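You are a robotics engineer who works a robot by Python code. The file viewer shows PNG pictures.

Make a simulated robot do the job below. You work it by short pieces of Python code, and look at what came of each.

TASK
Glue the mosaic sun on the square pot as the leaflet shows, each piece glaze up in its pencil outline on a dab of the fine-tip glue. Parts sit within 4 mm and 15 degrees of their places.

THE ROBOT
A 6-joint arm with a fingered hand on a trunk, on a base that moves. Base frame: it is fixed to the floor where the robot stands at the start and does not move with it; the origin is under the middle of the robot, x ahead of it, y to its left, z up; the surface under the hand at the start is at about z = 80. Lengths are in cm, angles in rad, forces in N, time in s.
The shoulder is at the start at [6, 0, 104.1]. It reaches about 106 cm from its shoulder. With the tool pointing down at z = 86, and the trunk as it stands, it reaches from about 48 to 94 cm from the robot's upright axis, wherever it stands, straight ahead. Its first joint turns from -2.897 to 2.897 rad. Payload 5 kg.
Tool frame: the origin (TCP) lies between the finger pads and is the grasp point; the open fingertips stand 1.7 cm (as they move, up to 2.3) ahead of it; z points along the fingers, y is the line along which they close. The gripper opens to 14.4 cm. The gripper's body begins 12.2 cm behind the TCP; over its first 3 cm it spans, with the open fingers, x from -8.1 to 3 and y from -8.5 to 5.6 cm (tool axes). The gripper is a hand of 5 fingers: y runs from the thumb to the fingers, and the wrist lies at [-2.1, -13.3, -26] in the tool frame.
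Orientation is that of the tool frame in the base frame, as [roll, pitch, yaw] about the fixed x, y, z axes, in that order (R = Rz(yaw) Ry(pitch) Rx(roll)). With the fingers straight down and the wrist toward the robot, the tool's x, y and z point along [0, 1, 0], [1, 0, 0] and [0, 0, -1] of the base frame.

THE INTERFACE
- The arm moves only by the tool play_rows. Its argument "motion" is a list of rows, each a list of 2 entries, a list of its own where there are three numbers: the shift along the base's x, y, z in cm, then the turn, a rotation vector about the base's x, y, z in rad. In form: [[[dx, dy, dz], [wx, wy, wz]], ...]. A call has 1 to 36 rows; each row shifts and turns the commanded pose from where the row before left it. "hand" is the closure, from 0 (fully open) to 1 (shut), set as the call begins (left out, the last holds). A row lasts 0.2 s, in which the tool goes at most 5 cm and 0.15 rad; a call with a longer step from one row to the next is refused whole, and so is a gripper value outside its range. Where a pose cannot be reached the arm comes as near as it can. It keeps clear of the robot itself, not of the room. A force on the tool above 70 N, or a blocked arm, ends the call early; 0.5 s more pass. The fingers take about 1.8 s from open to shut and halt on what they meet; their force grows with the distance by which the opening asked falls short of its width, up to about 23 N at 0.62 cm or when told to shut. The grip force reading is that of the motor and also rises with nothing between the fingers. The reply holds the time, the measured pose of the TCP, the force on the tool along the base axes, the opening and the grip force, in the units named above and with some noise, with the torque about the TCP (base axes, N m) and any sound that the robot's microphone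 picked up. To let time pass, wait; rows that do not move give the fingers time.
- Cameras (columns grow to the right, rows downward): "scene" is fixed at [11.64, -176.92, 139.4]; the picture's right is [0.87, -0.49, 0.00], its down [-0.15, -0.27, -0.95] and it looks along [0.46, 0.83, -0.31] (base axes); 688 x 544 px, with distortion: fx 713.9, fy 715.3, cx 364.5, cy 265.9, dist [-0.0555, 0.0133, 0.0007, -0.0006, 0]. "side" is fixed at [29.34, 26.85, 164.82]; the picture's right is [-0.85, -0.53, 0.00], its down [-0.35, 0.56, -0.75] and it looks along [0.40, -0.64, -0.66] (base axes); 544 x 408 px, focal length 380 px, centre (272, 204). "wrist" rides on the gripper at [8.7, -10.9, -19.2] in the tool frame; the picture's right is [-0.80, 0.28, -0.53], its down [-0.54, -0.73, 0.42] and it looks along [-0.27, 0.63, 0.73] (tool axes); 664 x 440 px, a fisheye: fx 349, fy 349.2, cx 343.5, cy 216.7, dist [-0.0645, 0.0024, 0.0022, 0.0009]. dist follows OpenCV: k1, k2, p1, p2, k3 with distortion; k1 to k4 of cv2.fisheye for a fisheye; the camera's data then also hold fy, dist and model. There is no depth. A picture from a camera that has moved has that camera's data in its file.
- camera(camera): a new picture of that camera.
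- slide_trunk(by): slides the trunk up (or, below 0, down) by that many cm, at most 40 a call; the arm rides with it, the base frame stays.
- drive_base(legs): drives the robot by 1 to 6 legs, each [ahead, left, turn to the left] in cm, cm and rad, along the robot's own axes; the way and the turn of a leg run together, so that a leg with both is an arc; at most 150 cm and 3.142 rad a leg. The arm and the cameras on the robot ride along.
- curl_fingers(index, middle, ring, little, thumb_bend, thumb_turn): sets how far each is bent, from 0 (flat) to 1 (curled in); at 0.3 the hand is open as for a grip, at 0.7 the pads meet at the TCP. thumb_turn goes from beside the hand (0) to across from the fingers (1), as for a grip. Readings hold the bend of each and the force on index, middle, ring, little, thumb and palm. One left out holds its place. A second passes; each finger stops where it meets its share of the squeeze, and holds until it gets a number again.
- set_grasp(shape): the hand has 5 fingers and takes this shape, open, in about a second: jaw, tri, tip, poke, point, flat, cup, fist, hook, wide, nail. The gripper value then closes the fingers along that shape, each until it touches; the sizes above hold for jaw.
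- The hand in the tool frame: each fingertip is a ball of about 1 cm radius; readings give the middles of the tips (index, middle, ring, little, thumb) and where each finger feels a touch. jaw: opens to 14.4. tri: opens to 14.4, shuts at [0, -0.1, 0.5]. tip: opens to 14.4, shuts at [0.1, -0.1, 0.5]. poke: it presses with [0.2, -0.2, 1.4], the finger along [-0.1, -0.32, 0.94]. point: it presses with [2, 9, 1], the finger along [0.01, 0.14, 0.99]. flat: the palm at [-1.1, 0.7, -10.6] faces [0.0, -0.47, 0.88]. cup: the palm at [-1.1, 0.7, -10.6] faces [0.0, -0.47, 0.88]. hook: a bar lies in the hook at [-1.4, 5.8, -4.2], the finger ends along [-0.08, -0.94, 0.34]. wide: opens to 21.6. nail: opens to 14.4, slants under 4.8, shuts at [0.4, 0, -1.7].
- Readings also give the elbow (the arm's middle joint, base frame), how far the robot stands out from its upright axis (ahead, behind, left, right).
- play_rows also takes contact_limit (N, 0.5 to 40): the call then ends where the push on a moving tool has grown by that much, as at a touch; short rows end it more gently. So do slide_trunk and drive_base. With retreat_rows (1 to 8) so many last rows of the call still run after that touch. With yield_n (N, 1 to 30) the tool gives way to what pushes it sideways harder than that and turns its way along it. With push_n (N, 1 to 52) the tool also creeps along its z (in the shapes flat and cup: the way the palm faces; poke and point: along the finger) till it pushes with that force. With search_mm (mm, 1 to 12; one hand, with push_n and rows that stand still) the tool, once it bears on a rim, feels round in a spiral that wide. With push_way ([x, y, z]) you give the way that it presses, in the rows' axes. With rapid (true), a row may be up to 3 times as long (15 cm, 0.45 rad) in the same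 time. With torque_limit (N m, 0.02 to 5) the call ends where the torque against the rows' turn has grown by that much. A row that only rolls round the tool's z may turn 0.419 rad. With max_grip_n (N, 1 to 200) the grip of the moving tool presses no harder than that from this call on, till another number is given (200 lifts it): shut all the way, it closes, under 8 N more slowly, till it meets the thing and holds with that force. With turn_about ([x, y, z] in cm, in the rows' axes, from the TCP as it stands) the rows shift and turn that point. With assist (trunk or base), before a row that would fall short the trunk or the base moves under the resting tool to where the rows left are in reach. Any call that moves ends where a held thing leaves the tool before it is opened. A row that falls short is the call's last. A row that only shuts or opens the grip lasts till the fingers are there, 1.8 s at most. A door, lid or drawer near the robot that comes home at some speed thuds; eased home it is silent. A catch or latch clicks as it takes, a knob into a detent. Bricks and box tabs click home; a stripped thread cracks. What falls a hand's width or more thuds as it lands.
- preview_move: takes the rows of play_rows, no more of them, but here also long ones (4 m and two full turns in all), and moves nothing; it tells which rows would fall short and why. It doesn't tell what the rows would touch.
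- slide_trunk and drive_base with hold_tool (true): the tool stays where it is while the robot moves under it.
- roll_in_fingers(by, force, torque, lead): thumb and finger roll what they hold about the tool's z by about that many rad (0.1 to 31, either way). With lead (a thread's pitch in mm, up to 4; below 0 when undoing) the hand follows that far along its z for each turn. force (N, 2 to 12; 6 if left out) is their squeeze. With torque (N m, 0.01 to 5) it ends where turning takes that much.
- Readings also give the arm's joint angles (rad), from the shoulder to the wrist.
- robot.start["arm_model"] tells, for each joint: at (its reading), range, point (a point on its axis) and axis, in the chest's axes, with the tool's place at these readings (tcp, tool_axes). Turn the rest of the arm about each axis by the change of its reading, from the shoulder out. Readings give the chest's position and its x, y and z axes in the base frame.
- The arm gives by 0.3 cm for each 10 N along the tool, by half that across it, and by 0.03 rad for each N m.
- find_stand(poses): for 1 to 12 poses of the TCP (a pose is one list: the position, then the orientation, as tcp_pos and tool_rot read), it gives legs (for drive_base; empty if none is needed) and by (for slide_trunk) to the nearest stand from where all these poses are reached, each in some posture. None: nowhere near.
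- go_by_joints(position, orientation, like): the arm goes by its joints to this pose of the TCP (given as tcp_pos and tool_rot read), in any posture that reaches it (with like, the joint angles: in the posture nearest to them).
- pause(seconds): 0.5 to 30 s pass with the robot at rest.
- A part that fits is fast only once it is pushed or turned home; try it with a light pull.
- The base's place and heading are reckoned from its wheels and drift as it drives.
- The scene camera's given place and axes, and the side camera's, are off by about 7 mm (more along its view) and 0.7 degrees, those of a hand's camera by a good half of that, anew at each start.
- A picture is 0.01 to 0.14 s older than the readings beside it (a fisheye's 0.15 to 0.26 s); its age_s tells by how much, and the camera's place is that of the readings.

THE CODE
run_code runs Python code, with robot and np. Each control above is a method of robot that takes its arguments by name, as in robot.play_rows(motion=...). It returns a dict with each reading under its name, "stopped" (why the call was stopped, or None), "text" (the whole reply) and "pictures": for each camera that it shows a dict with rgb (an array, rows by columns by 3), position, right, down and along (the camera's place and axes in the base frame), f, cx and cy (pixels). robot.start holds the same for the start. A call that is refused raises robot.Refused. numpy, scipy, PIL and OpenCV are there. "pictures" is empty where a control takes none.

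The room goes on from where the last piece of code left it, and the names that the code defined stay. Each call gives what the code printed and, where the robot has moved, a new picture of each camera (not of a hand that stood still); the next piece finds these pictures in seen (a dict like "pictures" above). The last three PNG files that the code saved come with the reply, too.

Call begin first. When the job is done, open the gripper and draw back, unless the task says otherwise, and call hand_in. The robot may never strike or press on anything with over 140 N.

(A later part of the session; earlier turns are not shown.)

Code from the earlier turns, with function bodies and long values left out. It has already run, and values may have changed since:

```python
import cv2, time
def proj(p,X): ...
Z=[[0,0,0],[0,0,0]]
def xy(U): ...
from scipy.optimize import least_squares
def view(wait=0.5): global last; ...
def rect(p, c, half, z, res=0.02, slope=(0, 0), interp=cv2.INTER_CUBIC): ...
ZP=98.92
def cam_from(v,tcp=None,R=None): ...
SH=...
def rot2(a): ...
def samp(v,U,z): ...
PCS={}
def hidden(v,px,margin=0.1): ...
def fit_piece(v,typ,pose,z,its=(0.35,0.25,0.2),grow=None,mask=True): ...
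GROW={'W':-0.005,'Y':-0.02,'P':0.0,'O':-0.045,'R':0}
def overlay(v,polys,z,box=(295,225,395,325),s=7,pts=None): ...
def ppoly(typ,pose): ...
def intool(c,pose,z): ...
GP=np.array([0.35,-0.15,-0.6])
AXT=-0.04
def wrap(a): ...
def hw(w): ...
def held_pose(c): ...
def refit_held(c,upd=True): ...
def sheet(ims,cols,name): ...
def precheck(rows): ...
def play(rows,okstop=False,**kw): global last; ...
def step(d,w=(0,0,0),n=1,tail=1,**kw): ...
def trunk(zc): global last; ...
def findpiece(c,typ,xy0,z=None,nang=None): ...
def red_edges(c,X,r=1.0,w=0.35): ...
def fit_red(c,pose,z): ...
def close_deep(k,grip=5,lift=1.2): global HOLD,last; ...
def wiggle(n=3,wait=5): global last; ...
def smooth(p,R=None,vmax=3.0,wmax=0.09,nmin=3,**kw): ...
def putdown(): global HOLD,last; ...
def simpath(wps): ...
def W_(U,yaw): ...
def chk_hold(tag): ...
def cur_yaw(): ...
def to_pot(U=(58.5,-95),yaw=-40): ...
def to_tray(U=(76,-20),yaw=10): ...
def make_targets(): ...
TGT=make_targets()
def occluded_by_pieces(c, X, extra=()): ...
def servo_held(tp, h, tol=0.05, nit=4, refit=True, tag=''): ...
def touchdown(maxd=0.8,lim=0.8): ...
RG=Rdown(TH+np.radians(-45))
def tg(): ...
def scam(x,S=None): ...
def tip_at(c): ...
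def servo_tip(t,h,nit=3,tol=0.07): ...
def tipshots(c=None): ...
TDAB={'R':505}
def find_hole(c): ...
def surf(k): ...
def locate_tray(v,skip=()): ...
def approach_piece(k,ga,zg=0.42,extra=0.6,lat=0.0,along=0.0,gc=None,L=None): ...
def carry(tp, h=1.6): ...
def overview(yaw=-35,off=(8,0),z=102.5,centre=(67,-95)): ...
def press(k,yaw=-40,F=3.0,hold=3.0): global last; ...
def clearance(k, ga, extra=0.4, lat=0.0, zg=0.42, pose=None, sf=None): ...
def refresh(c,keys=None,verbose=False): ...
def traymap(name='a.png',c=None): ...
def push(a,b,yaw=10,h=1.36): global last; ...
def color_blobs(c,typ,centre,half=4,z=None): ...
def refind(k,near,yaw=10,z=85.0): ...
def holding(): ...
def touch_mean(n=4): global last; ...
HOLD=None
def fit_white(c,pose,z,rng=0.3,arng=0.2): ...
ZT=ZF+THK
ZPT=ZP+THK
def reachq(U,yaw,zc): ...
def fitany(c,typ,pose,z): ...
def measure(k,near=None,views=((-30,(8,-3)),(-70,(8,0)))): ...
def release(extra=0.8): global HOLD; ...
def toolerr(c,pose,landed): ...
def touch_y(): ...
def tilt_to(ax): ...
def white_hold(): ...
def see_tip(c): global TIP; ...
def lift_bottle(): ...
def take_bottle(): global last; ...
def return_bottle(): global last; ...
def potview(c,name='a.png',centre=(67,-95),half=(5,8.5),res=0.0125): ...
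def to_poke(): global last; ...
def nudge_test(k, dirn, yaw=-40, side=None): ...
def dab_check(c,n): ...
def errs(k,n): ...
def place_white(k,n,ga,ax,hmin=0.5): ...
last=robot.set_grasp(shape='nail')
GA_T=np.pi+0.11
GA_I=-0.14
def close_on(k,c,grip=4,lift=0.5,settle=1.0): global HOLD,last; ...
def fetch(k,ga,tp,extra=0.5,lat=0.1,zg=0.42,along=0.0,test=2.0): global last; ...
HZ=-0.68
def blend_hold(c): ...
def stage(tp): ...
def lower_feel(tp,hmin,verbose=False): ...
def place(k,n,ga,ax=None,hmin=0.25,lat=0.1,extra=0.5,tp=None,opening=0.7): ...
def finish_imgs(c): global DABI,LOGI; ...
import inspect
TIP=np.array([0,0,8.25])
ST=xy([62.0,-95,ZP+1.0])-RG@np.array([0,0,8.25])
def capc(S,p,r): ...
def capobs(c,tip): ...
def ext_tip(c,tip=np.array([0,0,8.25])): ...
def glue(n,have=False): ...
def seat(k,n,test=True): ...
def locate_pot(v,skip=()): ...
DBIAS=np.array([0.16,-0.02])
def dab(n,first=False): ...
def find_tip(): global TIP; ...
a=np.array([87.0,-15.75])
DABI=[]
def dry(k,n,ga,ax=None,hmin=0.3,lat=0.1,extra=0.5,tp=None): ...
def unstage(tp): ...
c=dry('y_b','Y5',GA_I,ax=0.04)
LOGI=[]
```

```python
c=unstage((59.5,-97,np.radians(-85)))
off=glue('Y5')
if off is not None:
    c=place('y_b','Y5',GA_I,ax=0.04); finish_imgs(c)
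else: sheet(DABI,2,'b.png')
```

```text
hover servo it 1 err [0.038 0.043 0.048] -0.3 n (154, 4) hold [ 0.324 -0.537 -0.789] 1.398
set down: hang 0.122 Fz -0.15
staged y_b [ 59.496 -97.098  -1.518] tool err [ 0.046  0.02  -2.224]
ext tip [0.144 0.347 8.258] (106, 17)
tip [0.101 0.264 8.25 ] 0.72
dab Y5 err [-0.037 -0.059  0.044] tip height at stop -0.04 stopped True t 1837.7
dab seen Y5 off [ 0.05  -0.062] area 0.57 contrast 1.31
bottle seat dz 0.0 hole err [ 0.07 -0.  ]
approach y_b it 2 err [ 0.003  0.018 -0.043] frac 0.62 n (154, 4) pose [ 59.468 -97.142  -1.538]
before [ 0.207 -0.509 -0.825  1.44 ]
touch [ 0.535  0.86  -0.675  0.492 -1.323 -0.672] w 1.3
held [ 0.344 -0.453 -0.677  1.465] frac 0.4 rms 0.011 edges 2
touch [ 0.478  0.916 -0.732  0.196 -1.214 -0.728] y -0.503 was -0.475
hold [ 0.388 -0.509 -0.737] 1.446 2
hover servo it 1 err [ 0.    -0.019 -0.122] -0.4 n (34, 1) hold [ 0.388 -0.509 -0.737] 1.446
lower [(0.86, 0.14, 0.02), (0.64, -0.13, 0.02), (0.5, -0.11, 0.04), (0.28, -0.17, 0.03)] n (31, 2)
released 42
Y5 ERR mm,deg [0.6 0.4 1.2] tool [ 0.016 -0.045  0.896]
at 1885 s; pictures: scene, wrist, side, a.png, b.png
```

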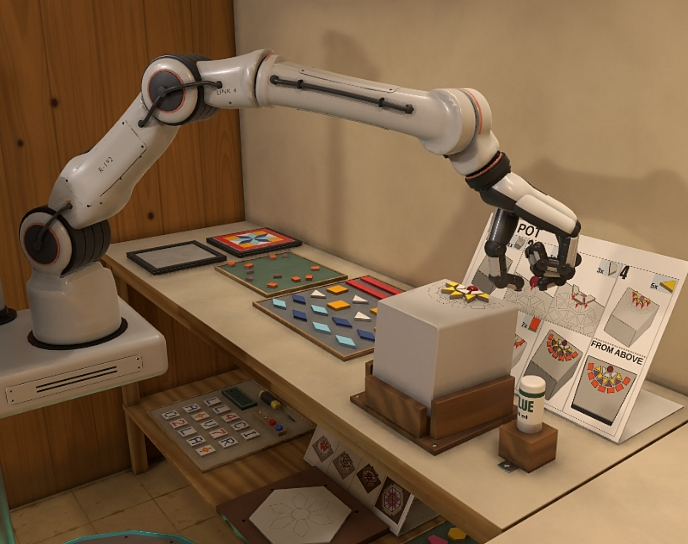

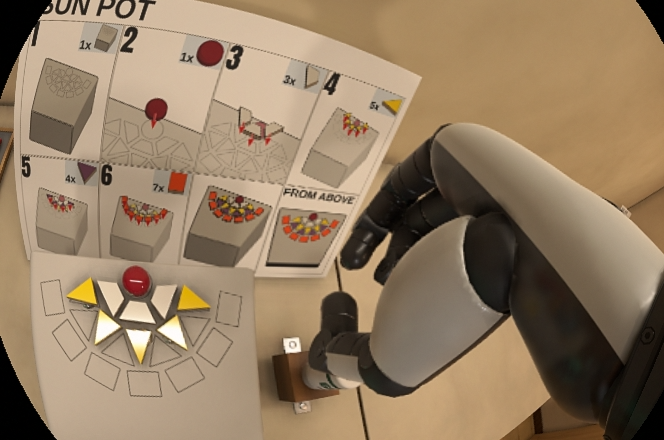

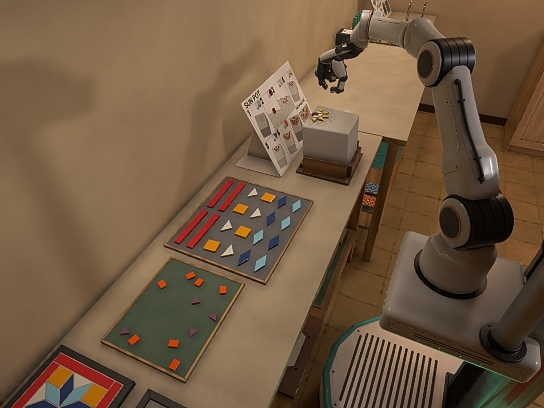

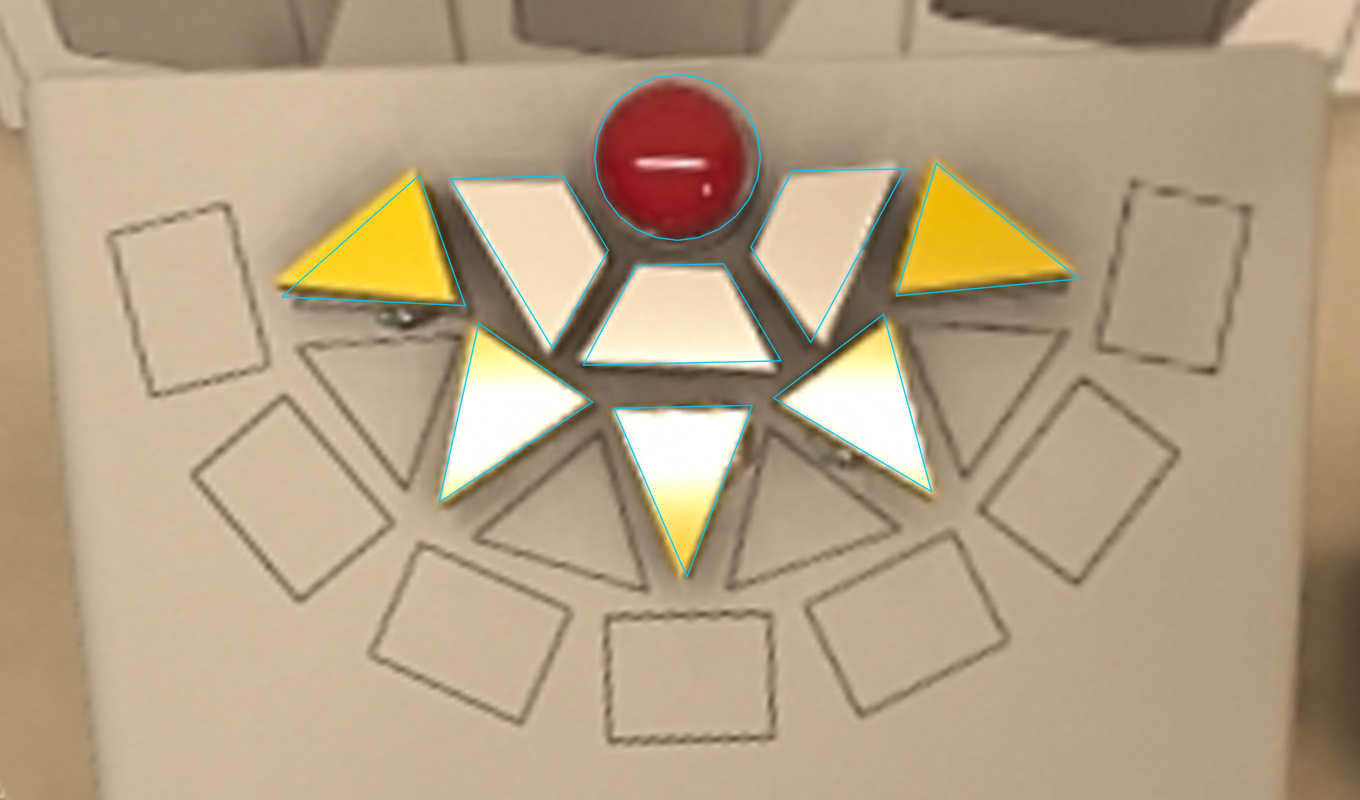

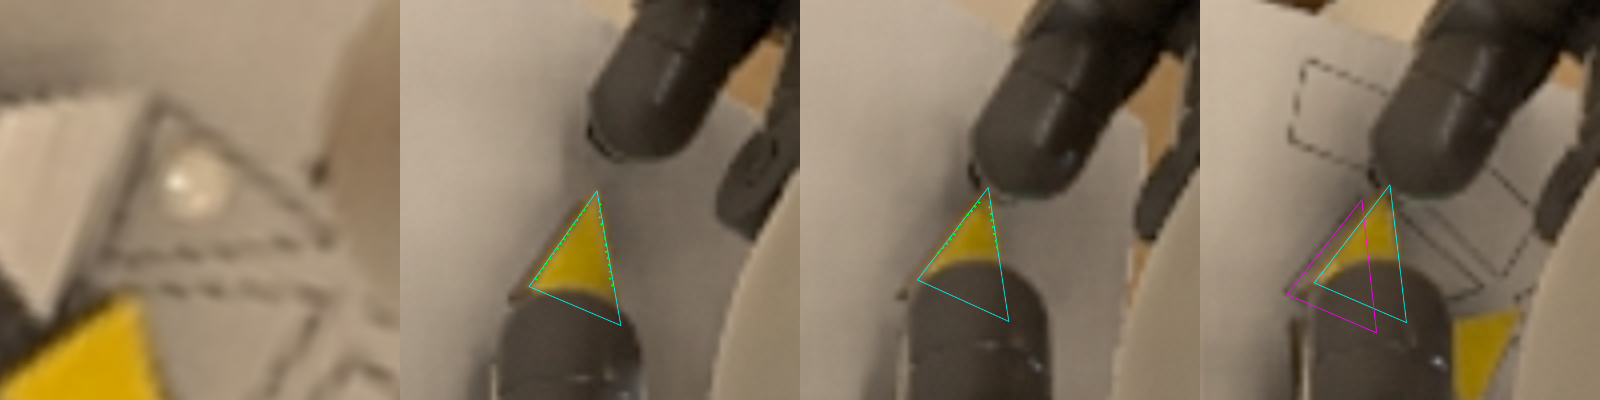

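```python
seat('y_b','Y5')
c,ps=measure('y_b',views=((-30,(8,-1)),)); print(errs('y_b','Y5'))
GP_T=0.11; GP_I=np.pi-0.14
for k in ('p_a','p_b','p_c','p_d'):
    for ga in (GP_T,GP_I):
        yaw=np.degrees(wrap(PCS[k]['pose'][2]+ga)); print(k,round(ga,2),round(yaw),[float(x) for x in reachq([*PCS[k]['pose'][:2],84.5],yaw,96)],clearance(k,ga,0.5,0.1,0.42))
for n,ga in (('P1',GP_I),('P2',GP_I),('P3',GP_I),('P4',GP_T)): print(n,clearance('p_a',ga,0.0,0.1,0.42,pose=TGT[n],sf='pot'))
print(GROW,HZ,GP)
```

```text
press y_b height 0.74 force 2.5 at [ 0.243 -0.019  0.736] t 1895.1
nudge y_b steps 6 force 1.2 at [-0.363 -1.505  0.771]
[0.7 0.4 0.7]
p_a 0.11 8 [0.0, 1.17, 0.79] (np.float64(-0.2), 'o_a')
p_a 3.0 174 [56.12, 0.45, 2.86] (np.float64(-0.09), 'o_a')
p_b 0.11 13 [0.01, 1.88, 0.43] (9, None)
p_b 3.0 179 [31.41, 0.45, 2.86] (np.float64(1.33), 'p_d')
p_c 0.11 -84 [0.0, 0.9, 2.27] (9, None)
p_c 3.0 81 [0.0, 1.6, 0.99] (np.float64(0.28), 'o_b')
p_d 0.11 91 [0.0, 1.67, 1.17] (9, None)
p_d 3.0 -103 [0.0, 1.03, 2.37] (np.float64(0.55), 'p_c')
P1 (np.float64(-0.3), 'y_d')
P2 (np.float64(-0.3), 'y_a')
P3 (np.float64(-0.3), 'y_a')
P4 (np.float64(-0.3), 'w_b')
{'W': -0.005, 'Y': -0.02, 'P': 0.0, 'O': -0.045, 'R': 0} -0.68 [ 0.35 -0.15 -0.6 ]
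at 1906 s; pictures: scene, wrist, side
```

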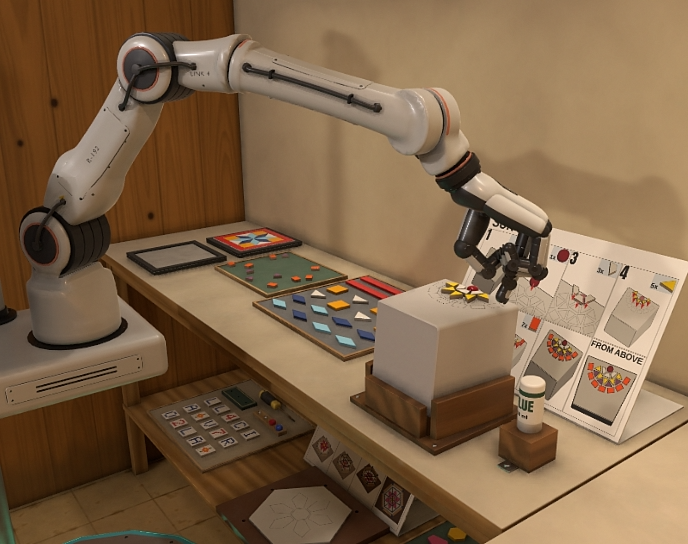

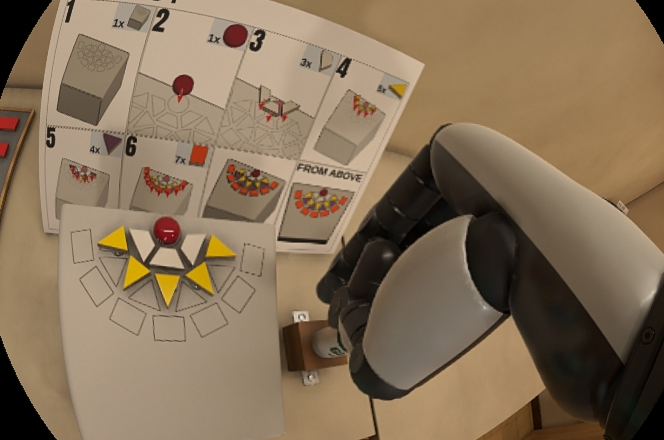

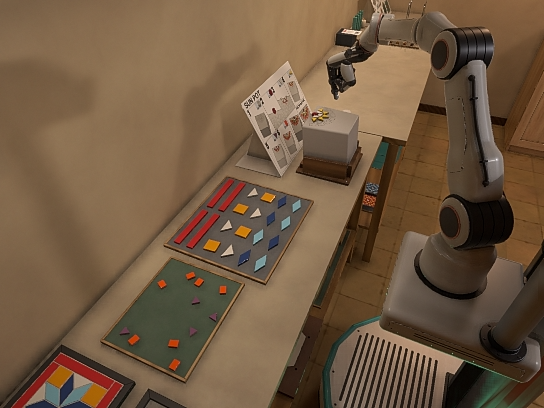

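```python
LOGI=[];DABI=[]
last=robot.set_grasp(shape='nail')
to_tray((74,-18),10)
c=approach_piece('p_b',GP_T,zg=0.42,extra=0.5,lat=0.1); tg(); sheet([cv2.resize(a,(700,700)) for a in LOGI],1,'b.png'); LOGI=[]
print(intool(c,PCS['p_b']['pose'],ZT))
```

```text
approach p_b it 5 err [ 0.042 -0.031 -0.056] frac 0.92 n 3 pose [ 74.021 -20.249   0.107]
[ 75.76 -11.45  80.68] F [0.47, 0.02, 0.09] ff [0.0, 0.0, 0.0, 0.1, 0.0, 0.1] w 2.53 g 0.0 touch None
[ 0.176  0.181 -0.781  1.675]
at 1926 s; pictures: scene, wrist, side, b.png
```

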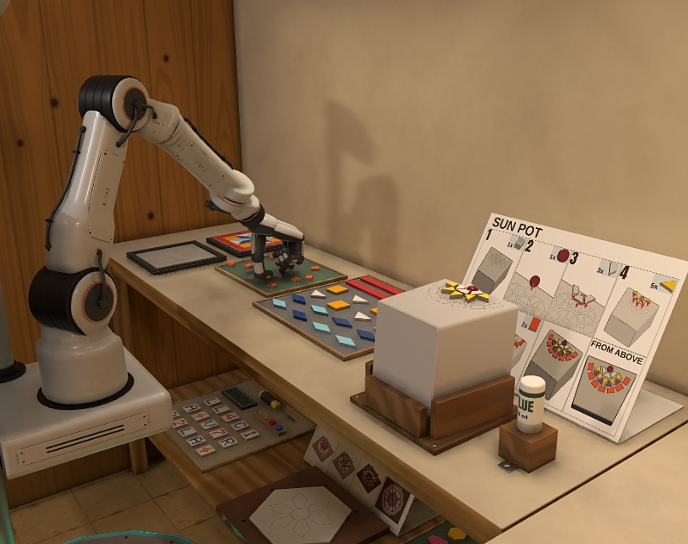

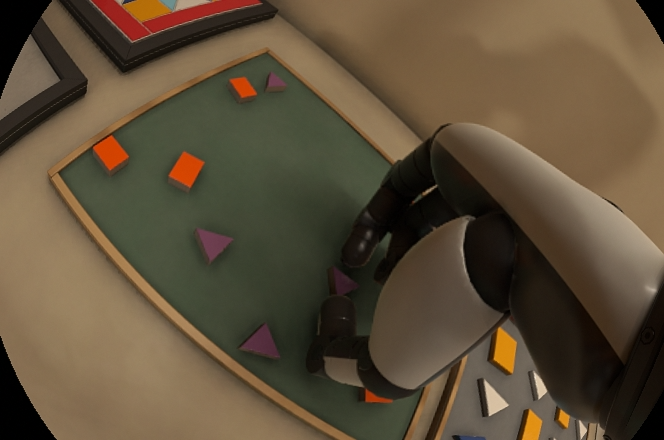

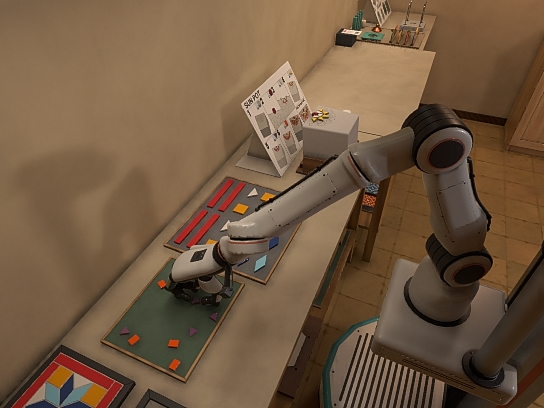

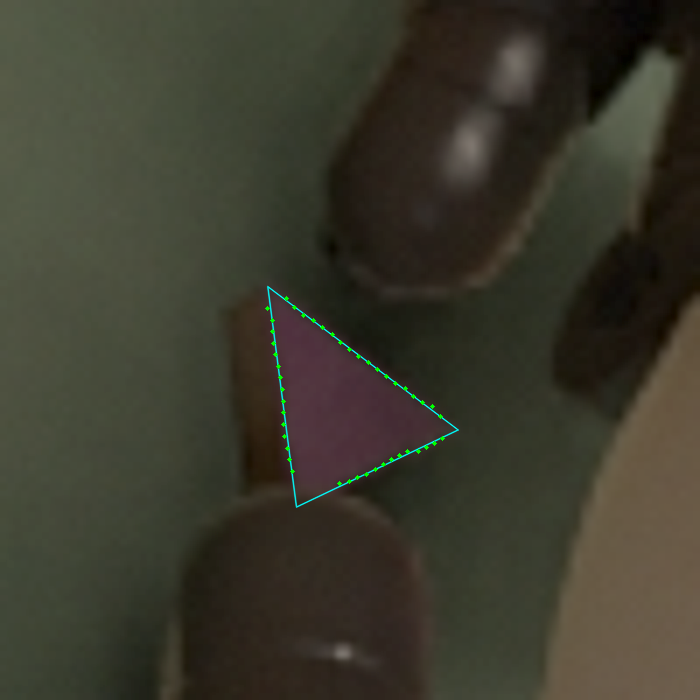

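```python
step((0,0,-0.04)); c=locate_tray(view(),['p_b'])
ok=close_on('p_b',c,lift=0.5,settle=2.0); print(ok)
if ok:
    T=HOLD['touch']
    if T[:,0].min()<-0.05 or T[:,0].max()>0.85: raise RuntimeError('off centre')
    c=stage((59.3,-92,np.radians(-155))); finish_imgs(c)
```

```text
before [ 0.154  0.115 -0.949  1.675]
touch [ 0.238  0.722 -0.65   0.393 -1.007 -0.705] w 0.98
held [ 0.319  0.185 -0.677  1.743] frac 0.26 rms 0.036 edges 3
True
no picture fit
touch [ 0.272  0.824 -0.604  0.42  -1.03  -0.7  ] y 0.192 was 0.184
hold [ 0.332  0.168 -0.707] 1.743 0
hover servo it 1 err [-0.029 -0.005  0.091] 0.2 n (143, 5) hold [ 0.332  0.168 -0.707] 1.743
set down: hang 0.139 Fz 0.06
staged p_b [ 59.466 -92.072  -2.651] tool err [ 0.08  -0.074  3.357]
at 1967 s; pictures: scene, wrist, side, a.png, b.png
```

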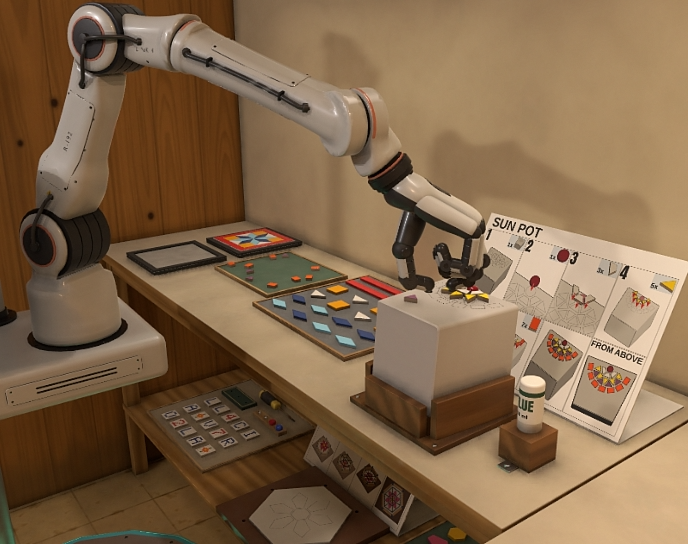

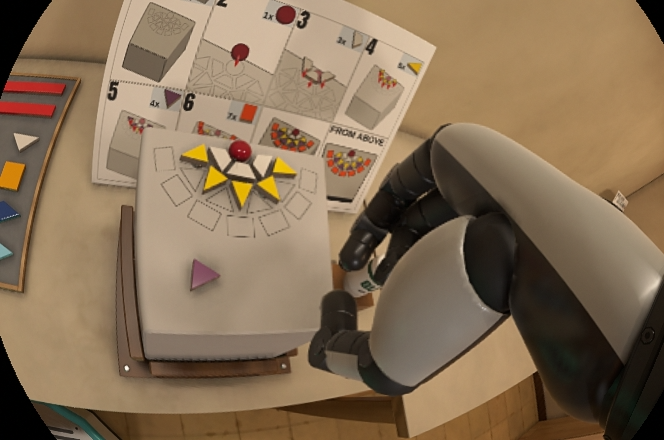

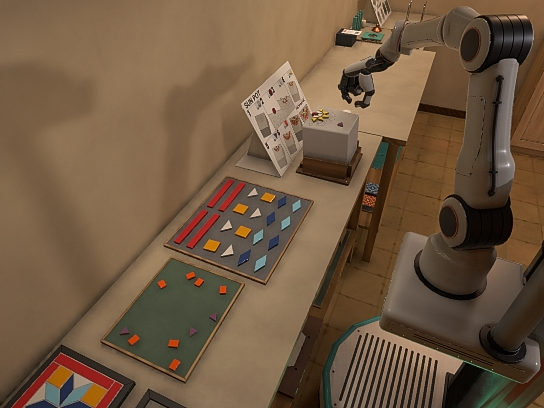

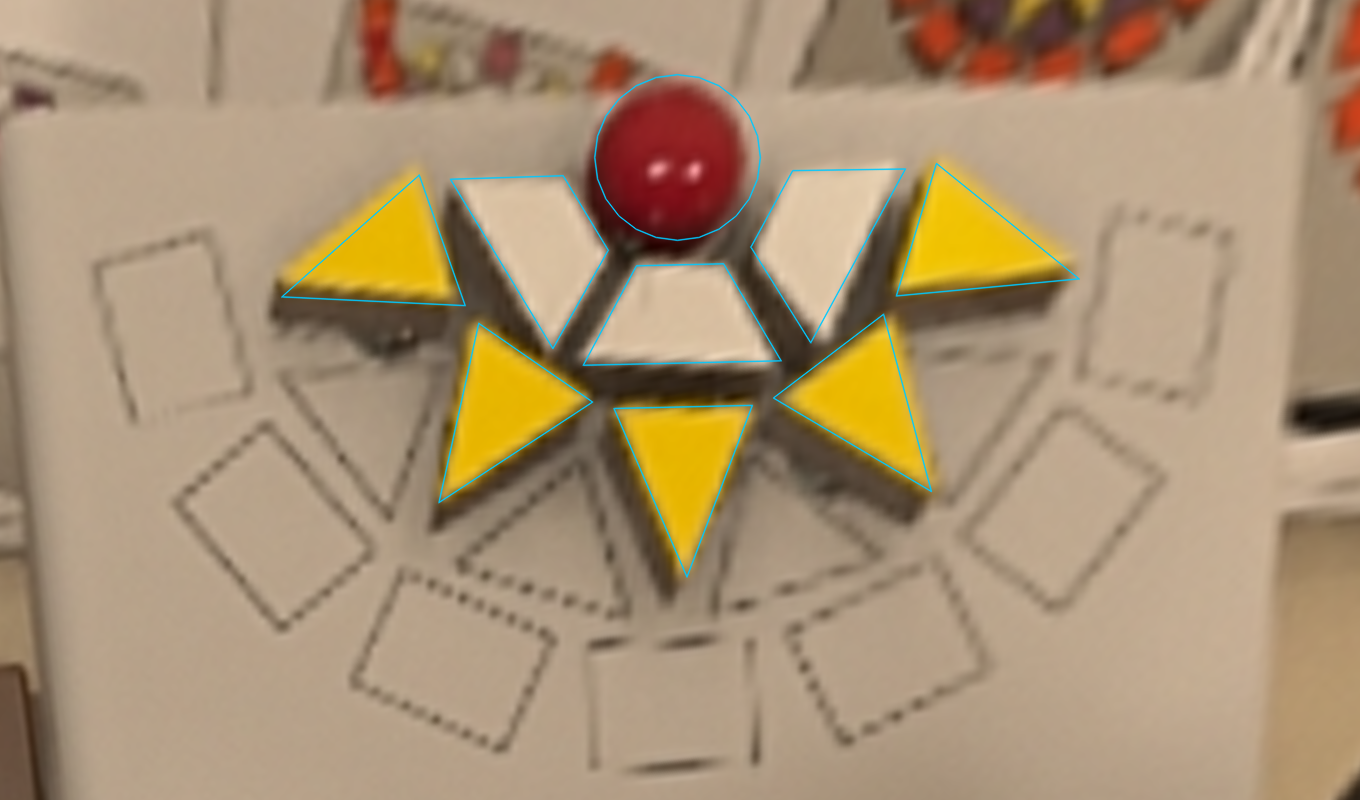

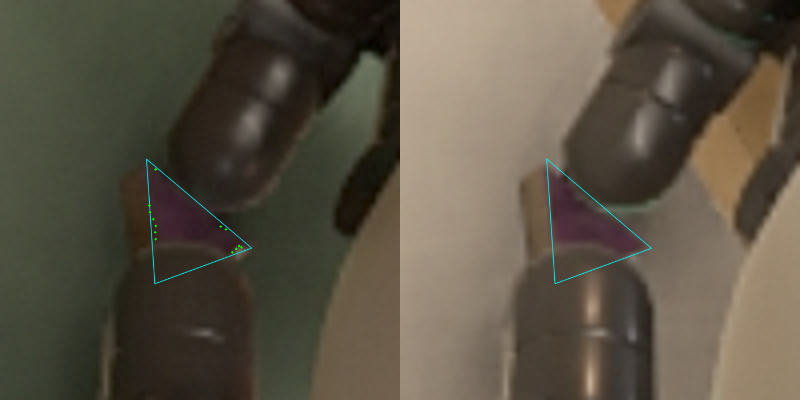

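```python
def sdist(typ,pose,U):
    a=SH[typ]; d=np.roll(a,-1,0)-a; n=np.c_[d[:,1],-d[:,0]]/np.linalg.norm(d,axis=1)[:,None]
    q=(U-pose[:2])@rot2(pose[2]); return q@n.T-(a*n).sum(1)
def purp(C):
    C=C.astype(float); return (0.75*C[...,2]+0.25*C[...,0]-C[...,1])/(C.sum(-1)/3+10)
def fit_purple(c,pose,z,dbg=False):
    pose=np.array(pose,float); g=np.arange(-1.9,1.9,0.05); U=pose[:2]+np.array([(a,b) for a in g for b in g])
    U=U[sdist('P',pose,U).max(1)<0.42]; px=proj(c,xy(np.c_[U,np.full(len(U),z)])); vis=~hidden(c,px,0.04)
    for kk,o in PCS.items():
        if o['t']=='P' and o['surf']=='pot' and not o.get('gone') and 1.5<np.linalg.norm(o['pose'][:2]-pose[:2])<4: vis&=sdist('P',o['pose'],U).max(1)>0.5
    U=U[vis]; px=px[vis]
    if len(U)<50: return None
    s=purp(samp(c,U,z)); sd=sdist('P',pose,U).max(1)
    if (sd<-0.1).sum()<15: return None
    hi=np.percentile(s[sd<-0.1],65); lo=np.median(s[sd>0.2]); 
    if hi-lo<0.1: return None
    p=np.clip((s-lo)/(hi-lo),0,1); p0=pose.copy()
    def model(x): return np.prod(1/(1+np.exp(np.clip((sdist('P',x[:3],U)-x[3])/0.04,-30,30))),1)
    o=least_squares(lambda x:np.r_[(model(x)-p)/0.35,(x[:2]-p0[:2])/0.12,(x[2]-p0[2])/0.06,(x[3]-GPUR)/0.008],np.r_[pose,GPUR],loss='soft_l1')
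    m=model(o.x); e=(m>0.35)&(m<0.65); res=np.sqrt(np.mean((m-p)**2))
    return dict(pose=o.x[:3],grow=o.x[3],rms=res*0.12,frac=min(1,e.sum()/130),px=px[(p>0.4)&(p<0.6)],ok=np.ones(((p>0.4)&(p<0.6)).sum(),bool),ne=3,hl=(hi,lo))
GPUR=0.0
c=locate_pot(view(),['p_b']); r=fit_purple(c,PCS['p_b']['pose']+[0.1,0.1,0.05],ZPT); print(PCS['p_b']['pose'],{k:v for k,v in r.items() if k not in('px','ok')})
def fitany(c,typ,pose,z):
    if typ=='R': return fit_red(c,pose,z)
    if typ=='W' and z>90: return fit_white(c,pose,z,rng=0.2,arng=0.15)
    if typ=='P' and HOLD is not None: return fit_purple(c,pose,z)
    return fit_piece(c,typ,pose,z)
LOGI=[]
c=dry('p_b','P2',GP_I,hmin=0.3); r=refit_held(c,False); print({k:v for k,v in r.items() if k not in('px','ok')}); sheet([cv2.resize(a,(400,400)) for a in LOGI],4,'b.png'); LOGI=[]
```

```text
[ 59.466 -92.072  -2.651] {'pose': array([ 59.444, -92.041,  -2.654]), 'grow': np.float64(-0.007541459929084153), 'rms': np.float64(0.007686420898035127), 'frac': np.float64(0.9923076923076923), 'ne': 3, 'hl': (np.float64(0.21437300928913802), np.float64(-0.07945973086058938))}
approach p_b it 1 err [-0.072  0.019  0.023] frac 0.66 n (10, 0) pose [ 59.505 -91.977  -2.653]
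before [ 0.26  -0.488 -0.885 -1.706]
touch [ 0.335  0.843 -0.583  0.29  -1.045 -0.703] w 0.82
held [ 0.167 -0.38  -0.676 -1.729] frac 0.39 rms 0.018 edges 3
touch [ 0.364  0.758 -0.664  0.158 -1.01  -0.644] y -0.421 was -0.418
hold [ 0.243 -0.44  -0.718] -1.709 2
hover servo it 1 err [-0.001 -0.068  0.054] 0.2 n (58, 3) hold [ 0.243 -0.44  -0.718] -1.709
lower [(0.7, 0.1, 0.07), (0.51, -0.28, 0.07), (0.35, 0.25, 0.07), (0.35, -0.31, 0.04)] n (58, 4)
[ 76.69 -85.43  99.3 ] F [-0.1, 0.19, -0.31] ff [3.4, 0.0, 0.0, 0.0, 3.5, 0.1] w 0.9 g 2.5 touch [[0.36, 0.73, -0.65], None, [0.13, -1.02, -0.78]]
held [ 0.28  -0.452 -0.718 -1.706] frac 0.4 rms 0.019 edges 3
{'pose': array([ 65.558, -93.601,   2.843]), 'grow': np.float64(-0.0260104112465057), 'rms': np.float64(0.019292664000369244), 'frac': np.float64(0.4), 'ne': 3, 'hl': (np.float64(0.23588534702553138), np.float64(-0.15476871762163621))}
at 1990 s; pictures: scene, wrist, side, b.png
```

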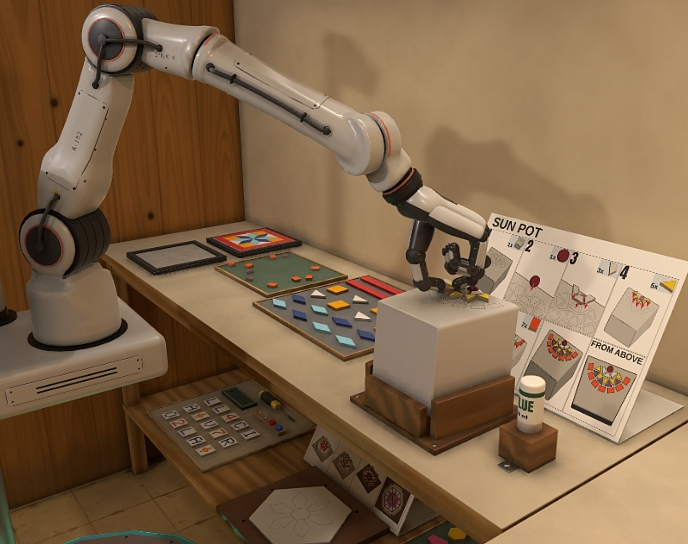

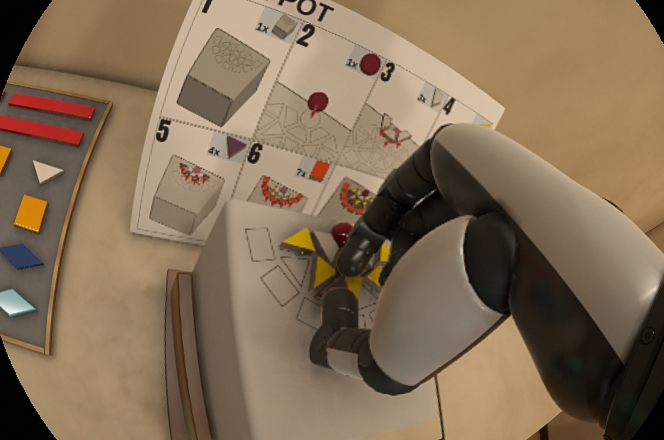

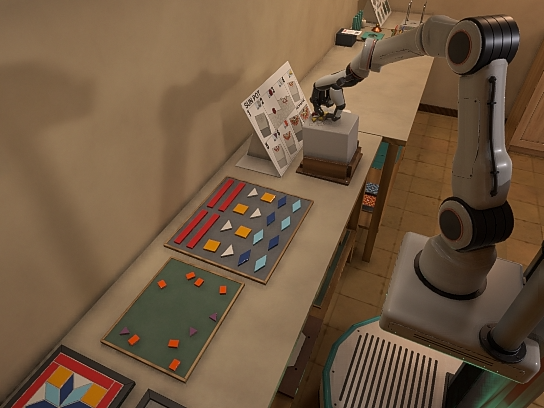

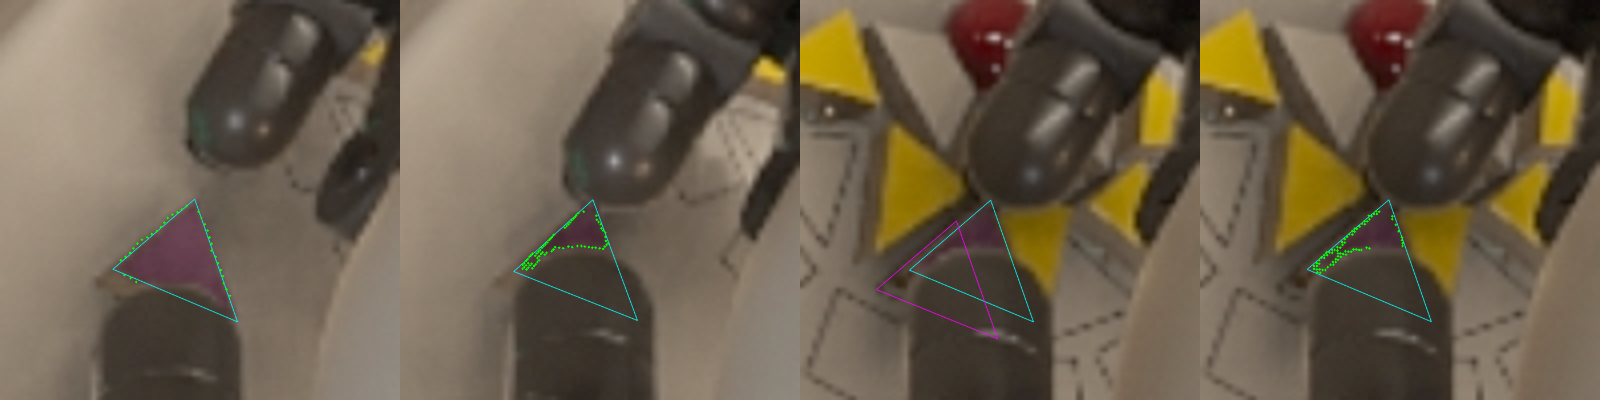

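```python
src=inspect.getsource(fit_purple).replace("hidden(c,px,0.04)","hidden(c,px,0.17)").replace("e.sum()/130","e.sum()/110"); exec(src)
r=refit_held(c,False); print({k:v for k,v in r.items() if k not in('px','ok')}); blend_hold(c)
c=unstage((59.5,-96,np.radians(160))); sheet([cv2.resize(a,(600,600)) for a in LOGI],1,'b.png'); LOGI=[]
```

```text
held [ 0.264 -0.488 -0.719 -1.714] frac 0.35 rms 0.011 edges 3
{'pose': array([ 65.519, -93.6  ,   2.851]), 'grow': np.float64(-0.01636019168925712), 'rms': np.float64(0.01097172542448241), 'frac': np.float64(0.35454545454545455), 'ne': 3, 'hl': (np.float64(0.2681928734880024), np.float64(-0.1313186740456796))}
touch [ 0.396  0.716 -0.728  0.09  -1.028 -0.7  ] y -0.451 was -0.455
hold [ 0.263 -0.473 -0.711] -1.712 2
hover servo it 1 err [ 0.022 -0.02   0.01 ] 0.1 n (105, 5) hold [ 0.263 -0.473 -0.711] -1.712
set down: hang 0.011 Fz -0.35
staged p_b [ 59.571 -96.077   2.784] tool err [-0.029  0.071 -0.346]
at 2005 s; pictures: scene, wrist, side, b.png
```

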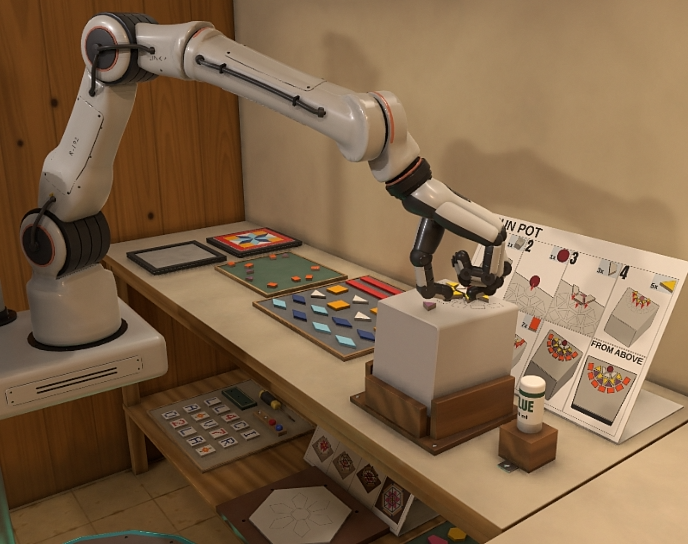

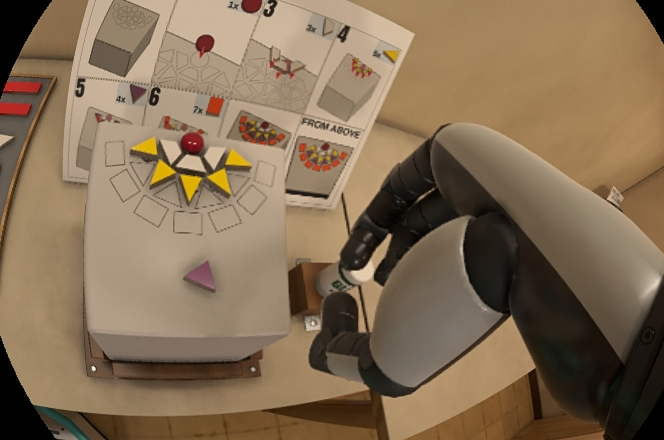

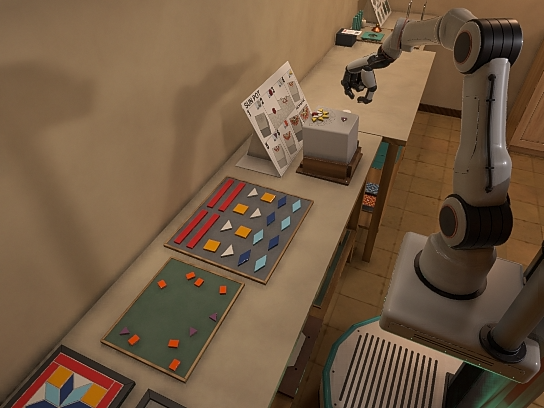

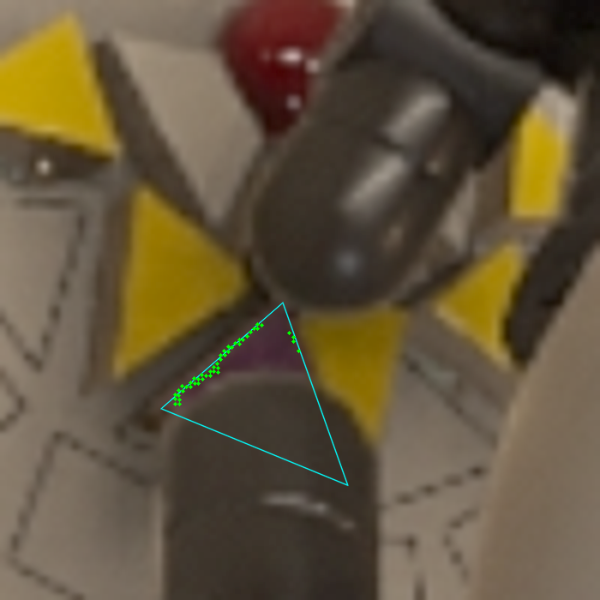

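```python
DBIAS=np.array([0.10,0.0])
off=glue('P2')
if off is not None:
    c=place('p_b','P2',GP_I,hmin=0.28); finish_imgs(c)
else: sheet(DABI,2,'b.png')
```

```text
ext tip [0.065 0.172 8.3  ] (103, 19)
tip [0.013 0.089 8.25 ] 0.66
dab P2 err [ 0.06   0.034 -0.023] tip height at stop -0.08 stopped True t 2030.7
dab seen P2 off [-0.112  0.116] area 0.71 contrast 1.37
bottle seat dz 0.07 hole err [-0.002 -0.059]
approach p_b it 1 err [-0.002  0.029  0.008] frac 0.7 n (102, 5) pose [ 59.658 -96.124   2.787]
before [ 0.238 -0.445 -0.87  -1.7  ]
touch [ 0.33   0.715 -0.703  0.035 -0.995 -0.712] w 0.9
held [ 0.16  -0.439 -0.68  -1.722] frac 0.21 rms 0.005 edges 3
no picture fit
touch [ 0.312  0.716 -0.686  0.002 -1.008 -0.716] y -0.441 was -0.439
hold [ 0.177 -0.46  -0.715] -1.722 0
hover servo it 1 err [0.009 0.104 0.043] 0.2 n (62, 3) hold [ 0.177 -0.46  -0.715] -1.722
lower [(0.71, 0.08, 0.1), (0.5, 0.06, 0.07), (0.32, -0.09, 0.05)] n (56, 3)
released 38
P2 ERR mm,deg [-0.2  0.6 -1.3] tool [ 0.072 -0.003 -1.099]
at 2070 s; pictures: scene, wrist, side, a.png, b.png
```

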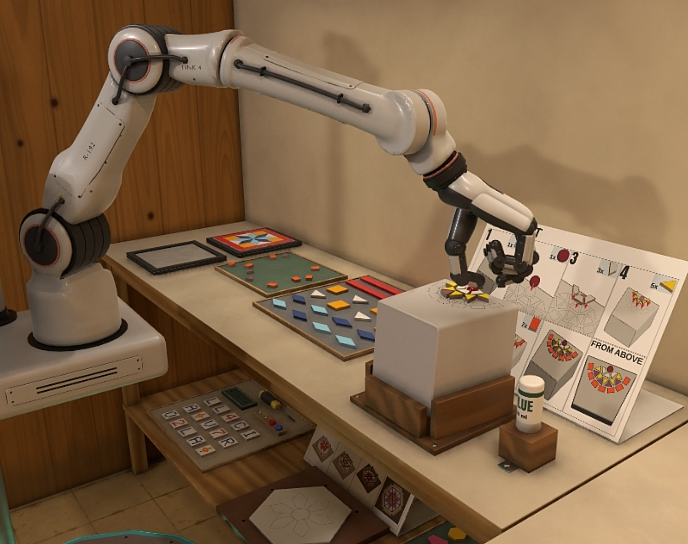

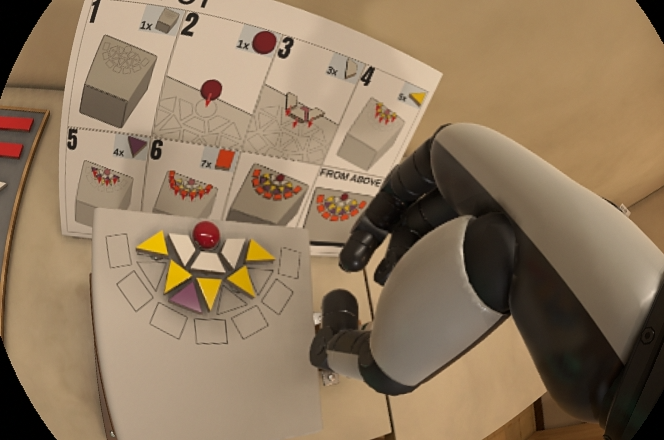

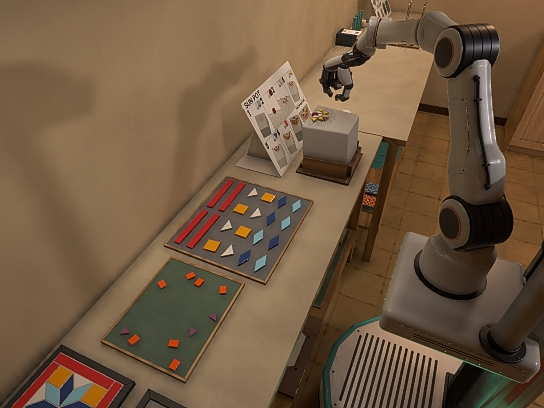

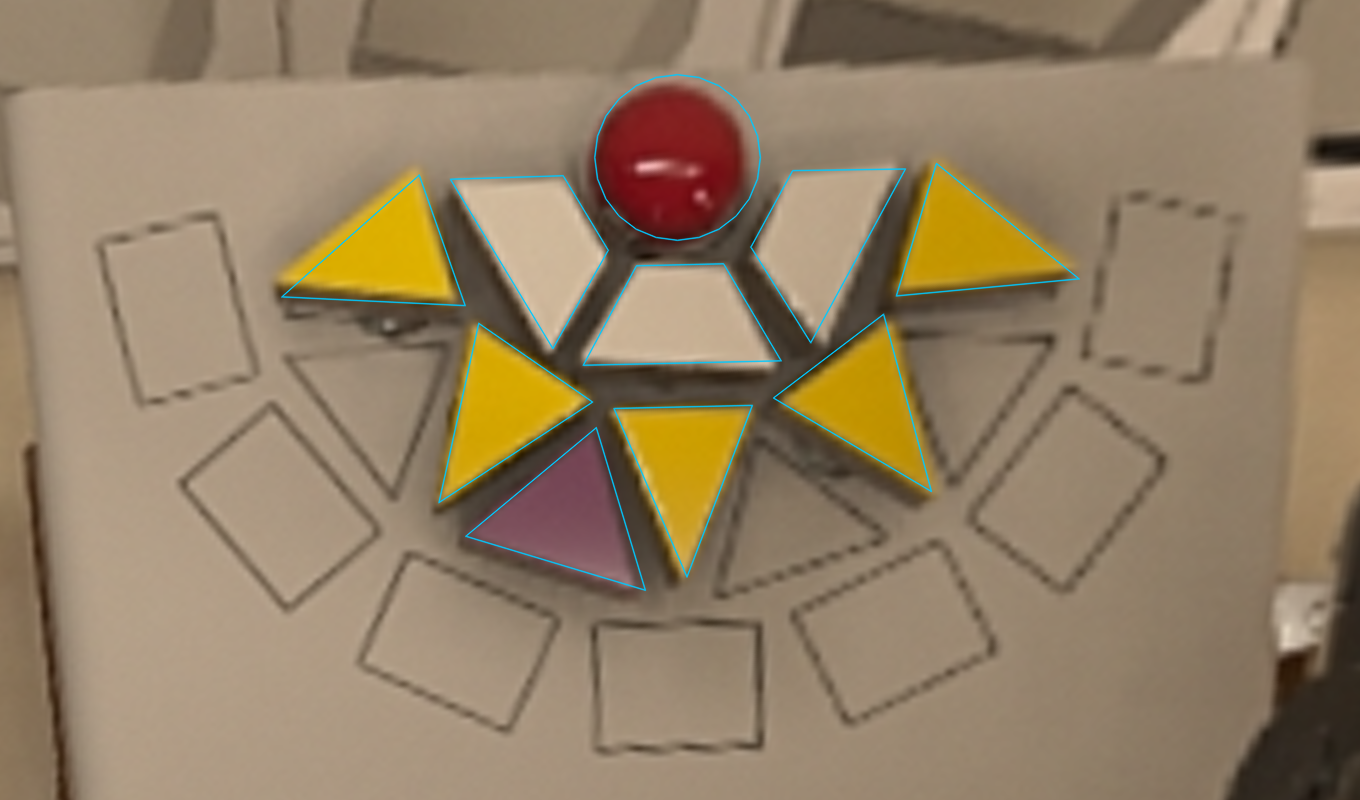

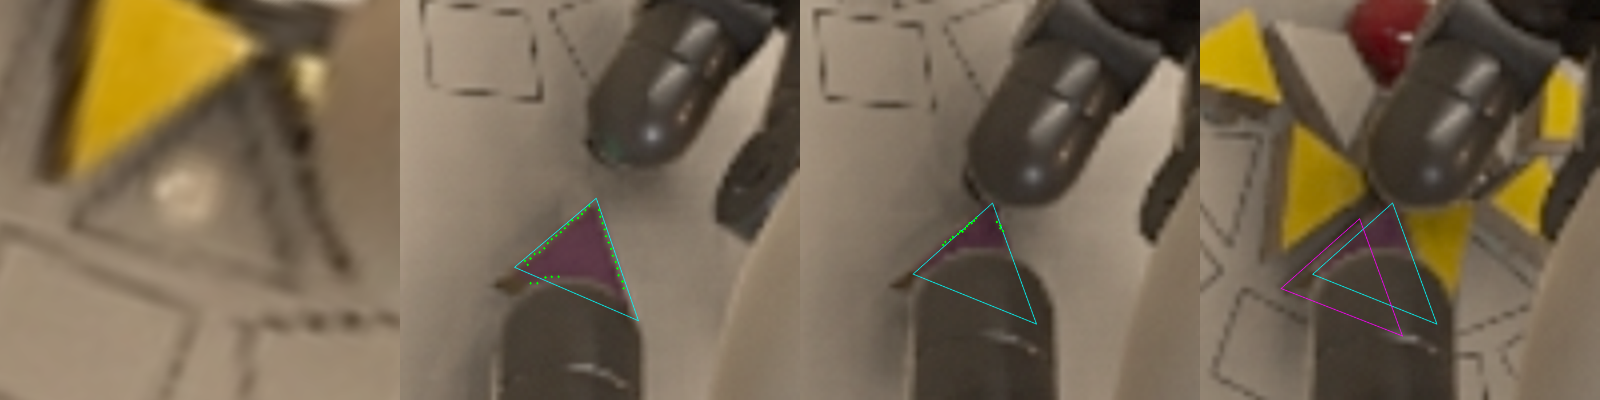

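```python
seat('p_b','P2')
c,ps=measure('p_b',views=((-30,(8,-1)),)); print(errs('p_b','P2'))
src=src.replace("e.sum()/110","e.sum()/75"); exec(src)
def fitany(c,typ,pose,z):
    if typ=='R': return fit_red(c,pose,z)
    if typ=='W' and z>90: return fit_white(c,pose,z,rng=0.2,arng=0.15)
    if typ=='P':
        r=fit_purple(c,pose,z)
        if r is not None and HOLD is None: r=fit_purple(c,r['pose'],z)
        if r is not None and r['rms']<0.025: return r
    return fit_piece(c,typ,pose,z)
c=fetch('p_c',GP_I,(59.5,-99,np.radians(175)),lat=0.06); finish_imgs(c)
```

```text
press p_b height 0.73 force 2.8 at [0.412 0.017 0.694] t 2079.5
nudge p_b steps 2 force 1.2 at [-0.207  0.238  0.817]
[-0.3  0.5 -1.4]
p_c yaw 81 reach (np.float64(0.0), np.float64(1.6), np.float64(0.99)) clear (np.float64(0.28), 'o_b')
approach p_c it 2 err [-0.067  0.024 -0.017] frac 1 n 1 pose [ 69.891 -12.55   -1.455]
before [ 0.308 -0.401 -0.844 -1.732]
touch [ 0.61   0.882 -0.57   0.383 -1.068 -0.737] w 1.01
held [ 0.289 -0.356 -0.678 -1.867] frac 0.6 rms 0.012 edges 3
touch [ 0.592  0.922 -0.592  0.614 -1.134 -0.66 ] y -0.401 was -0.462
hold [ 0.269 -0.452 -0.666] -1.912 2
hover servo it 1 err [ 0.012 -0.151  0.004] -0.3 n (133, 6) hold [ 0.269 -0.452 -0.666] -1.912
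set down: hang 0.009 Fz 0.12
poor fit (np.float64(0.92), np.float64(0.039917250373456635))
staged p_c [ 69.891 -12.55   -1.455] tool err [ 83.028 -25.972 101.296]
at 2144 s; pictures: scene, wrist, side, a.png, b.png
```

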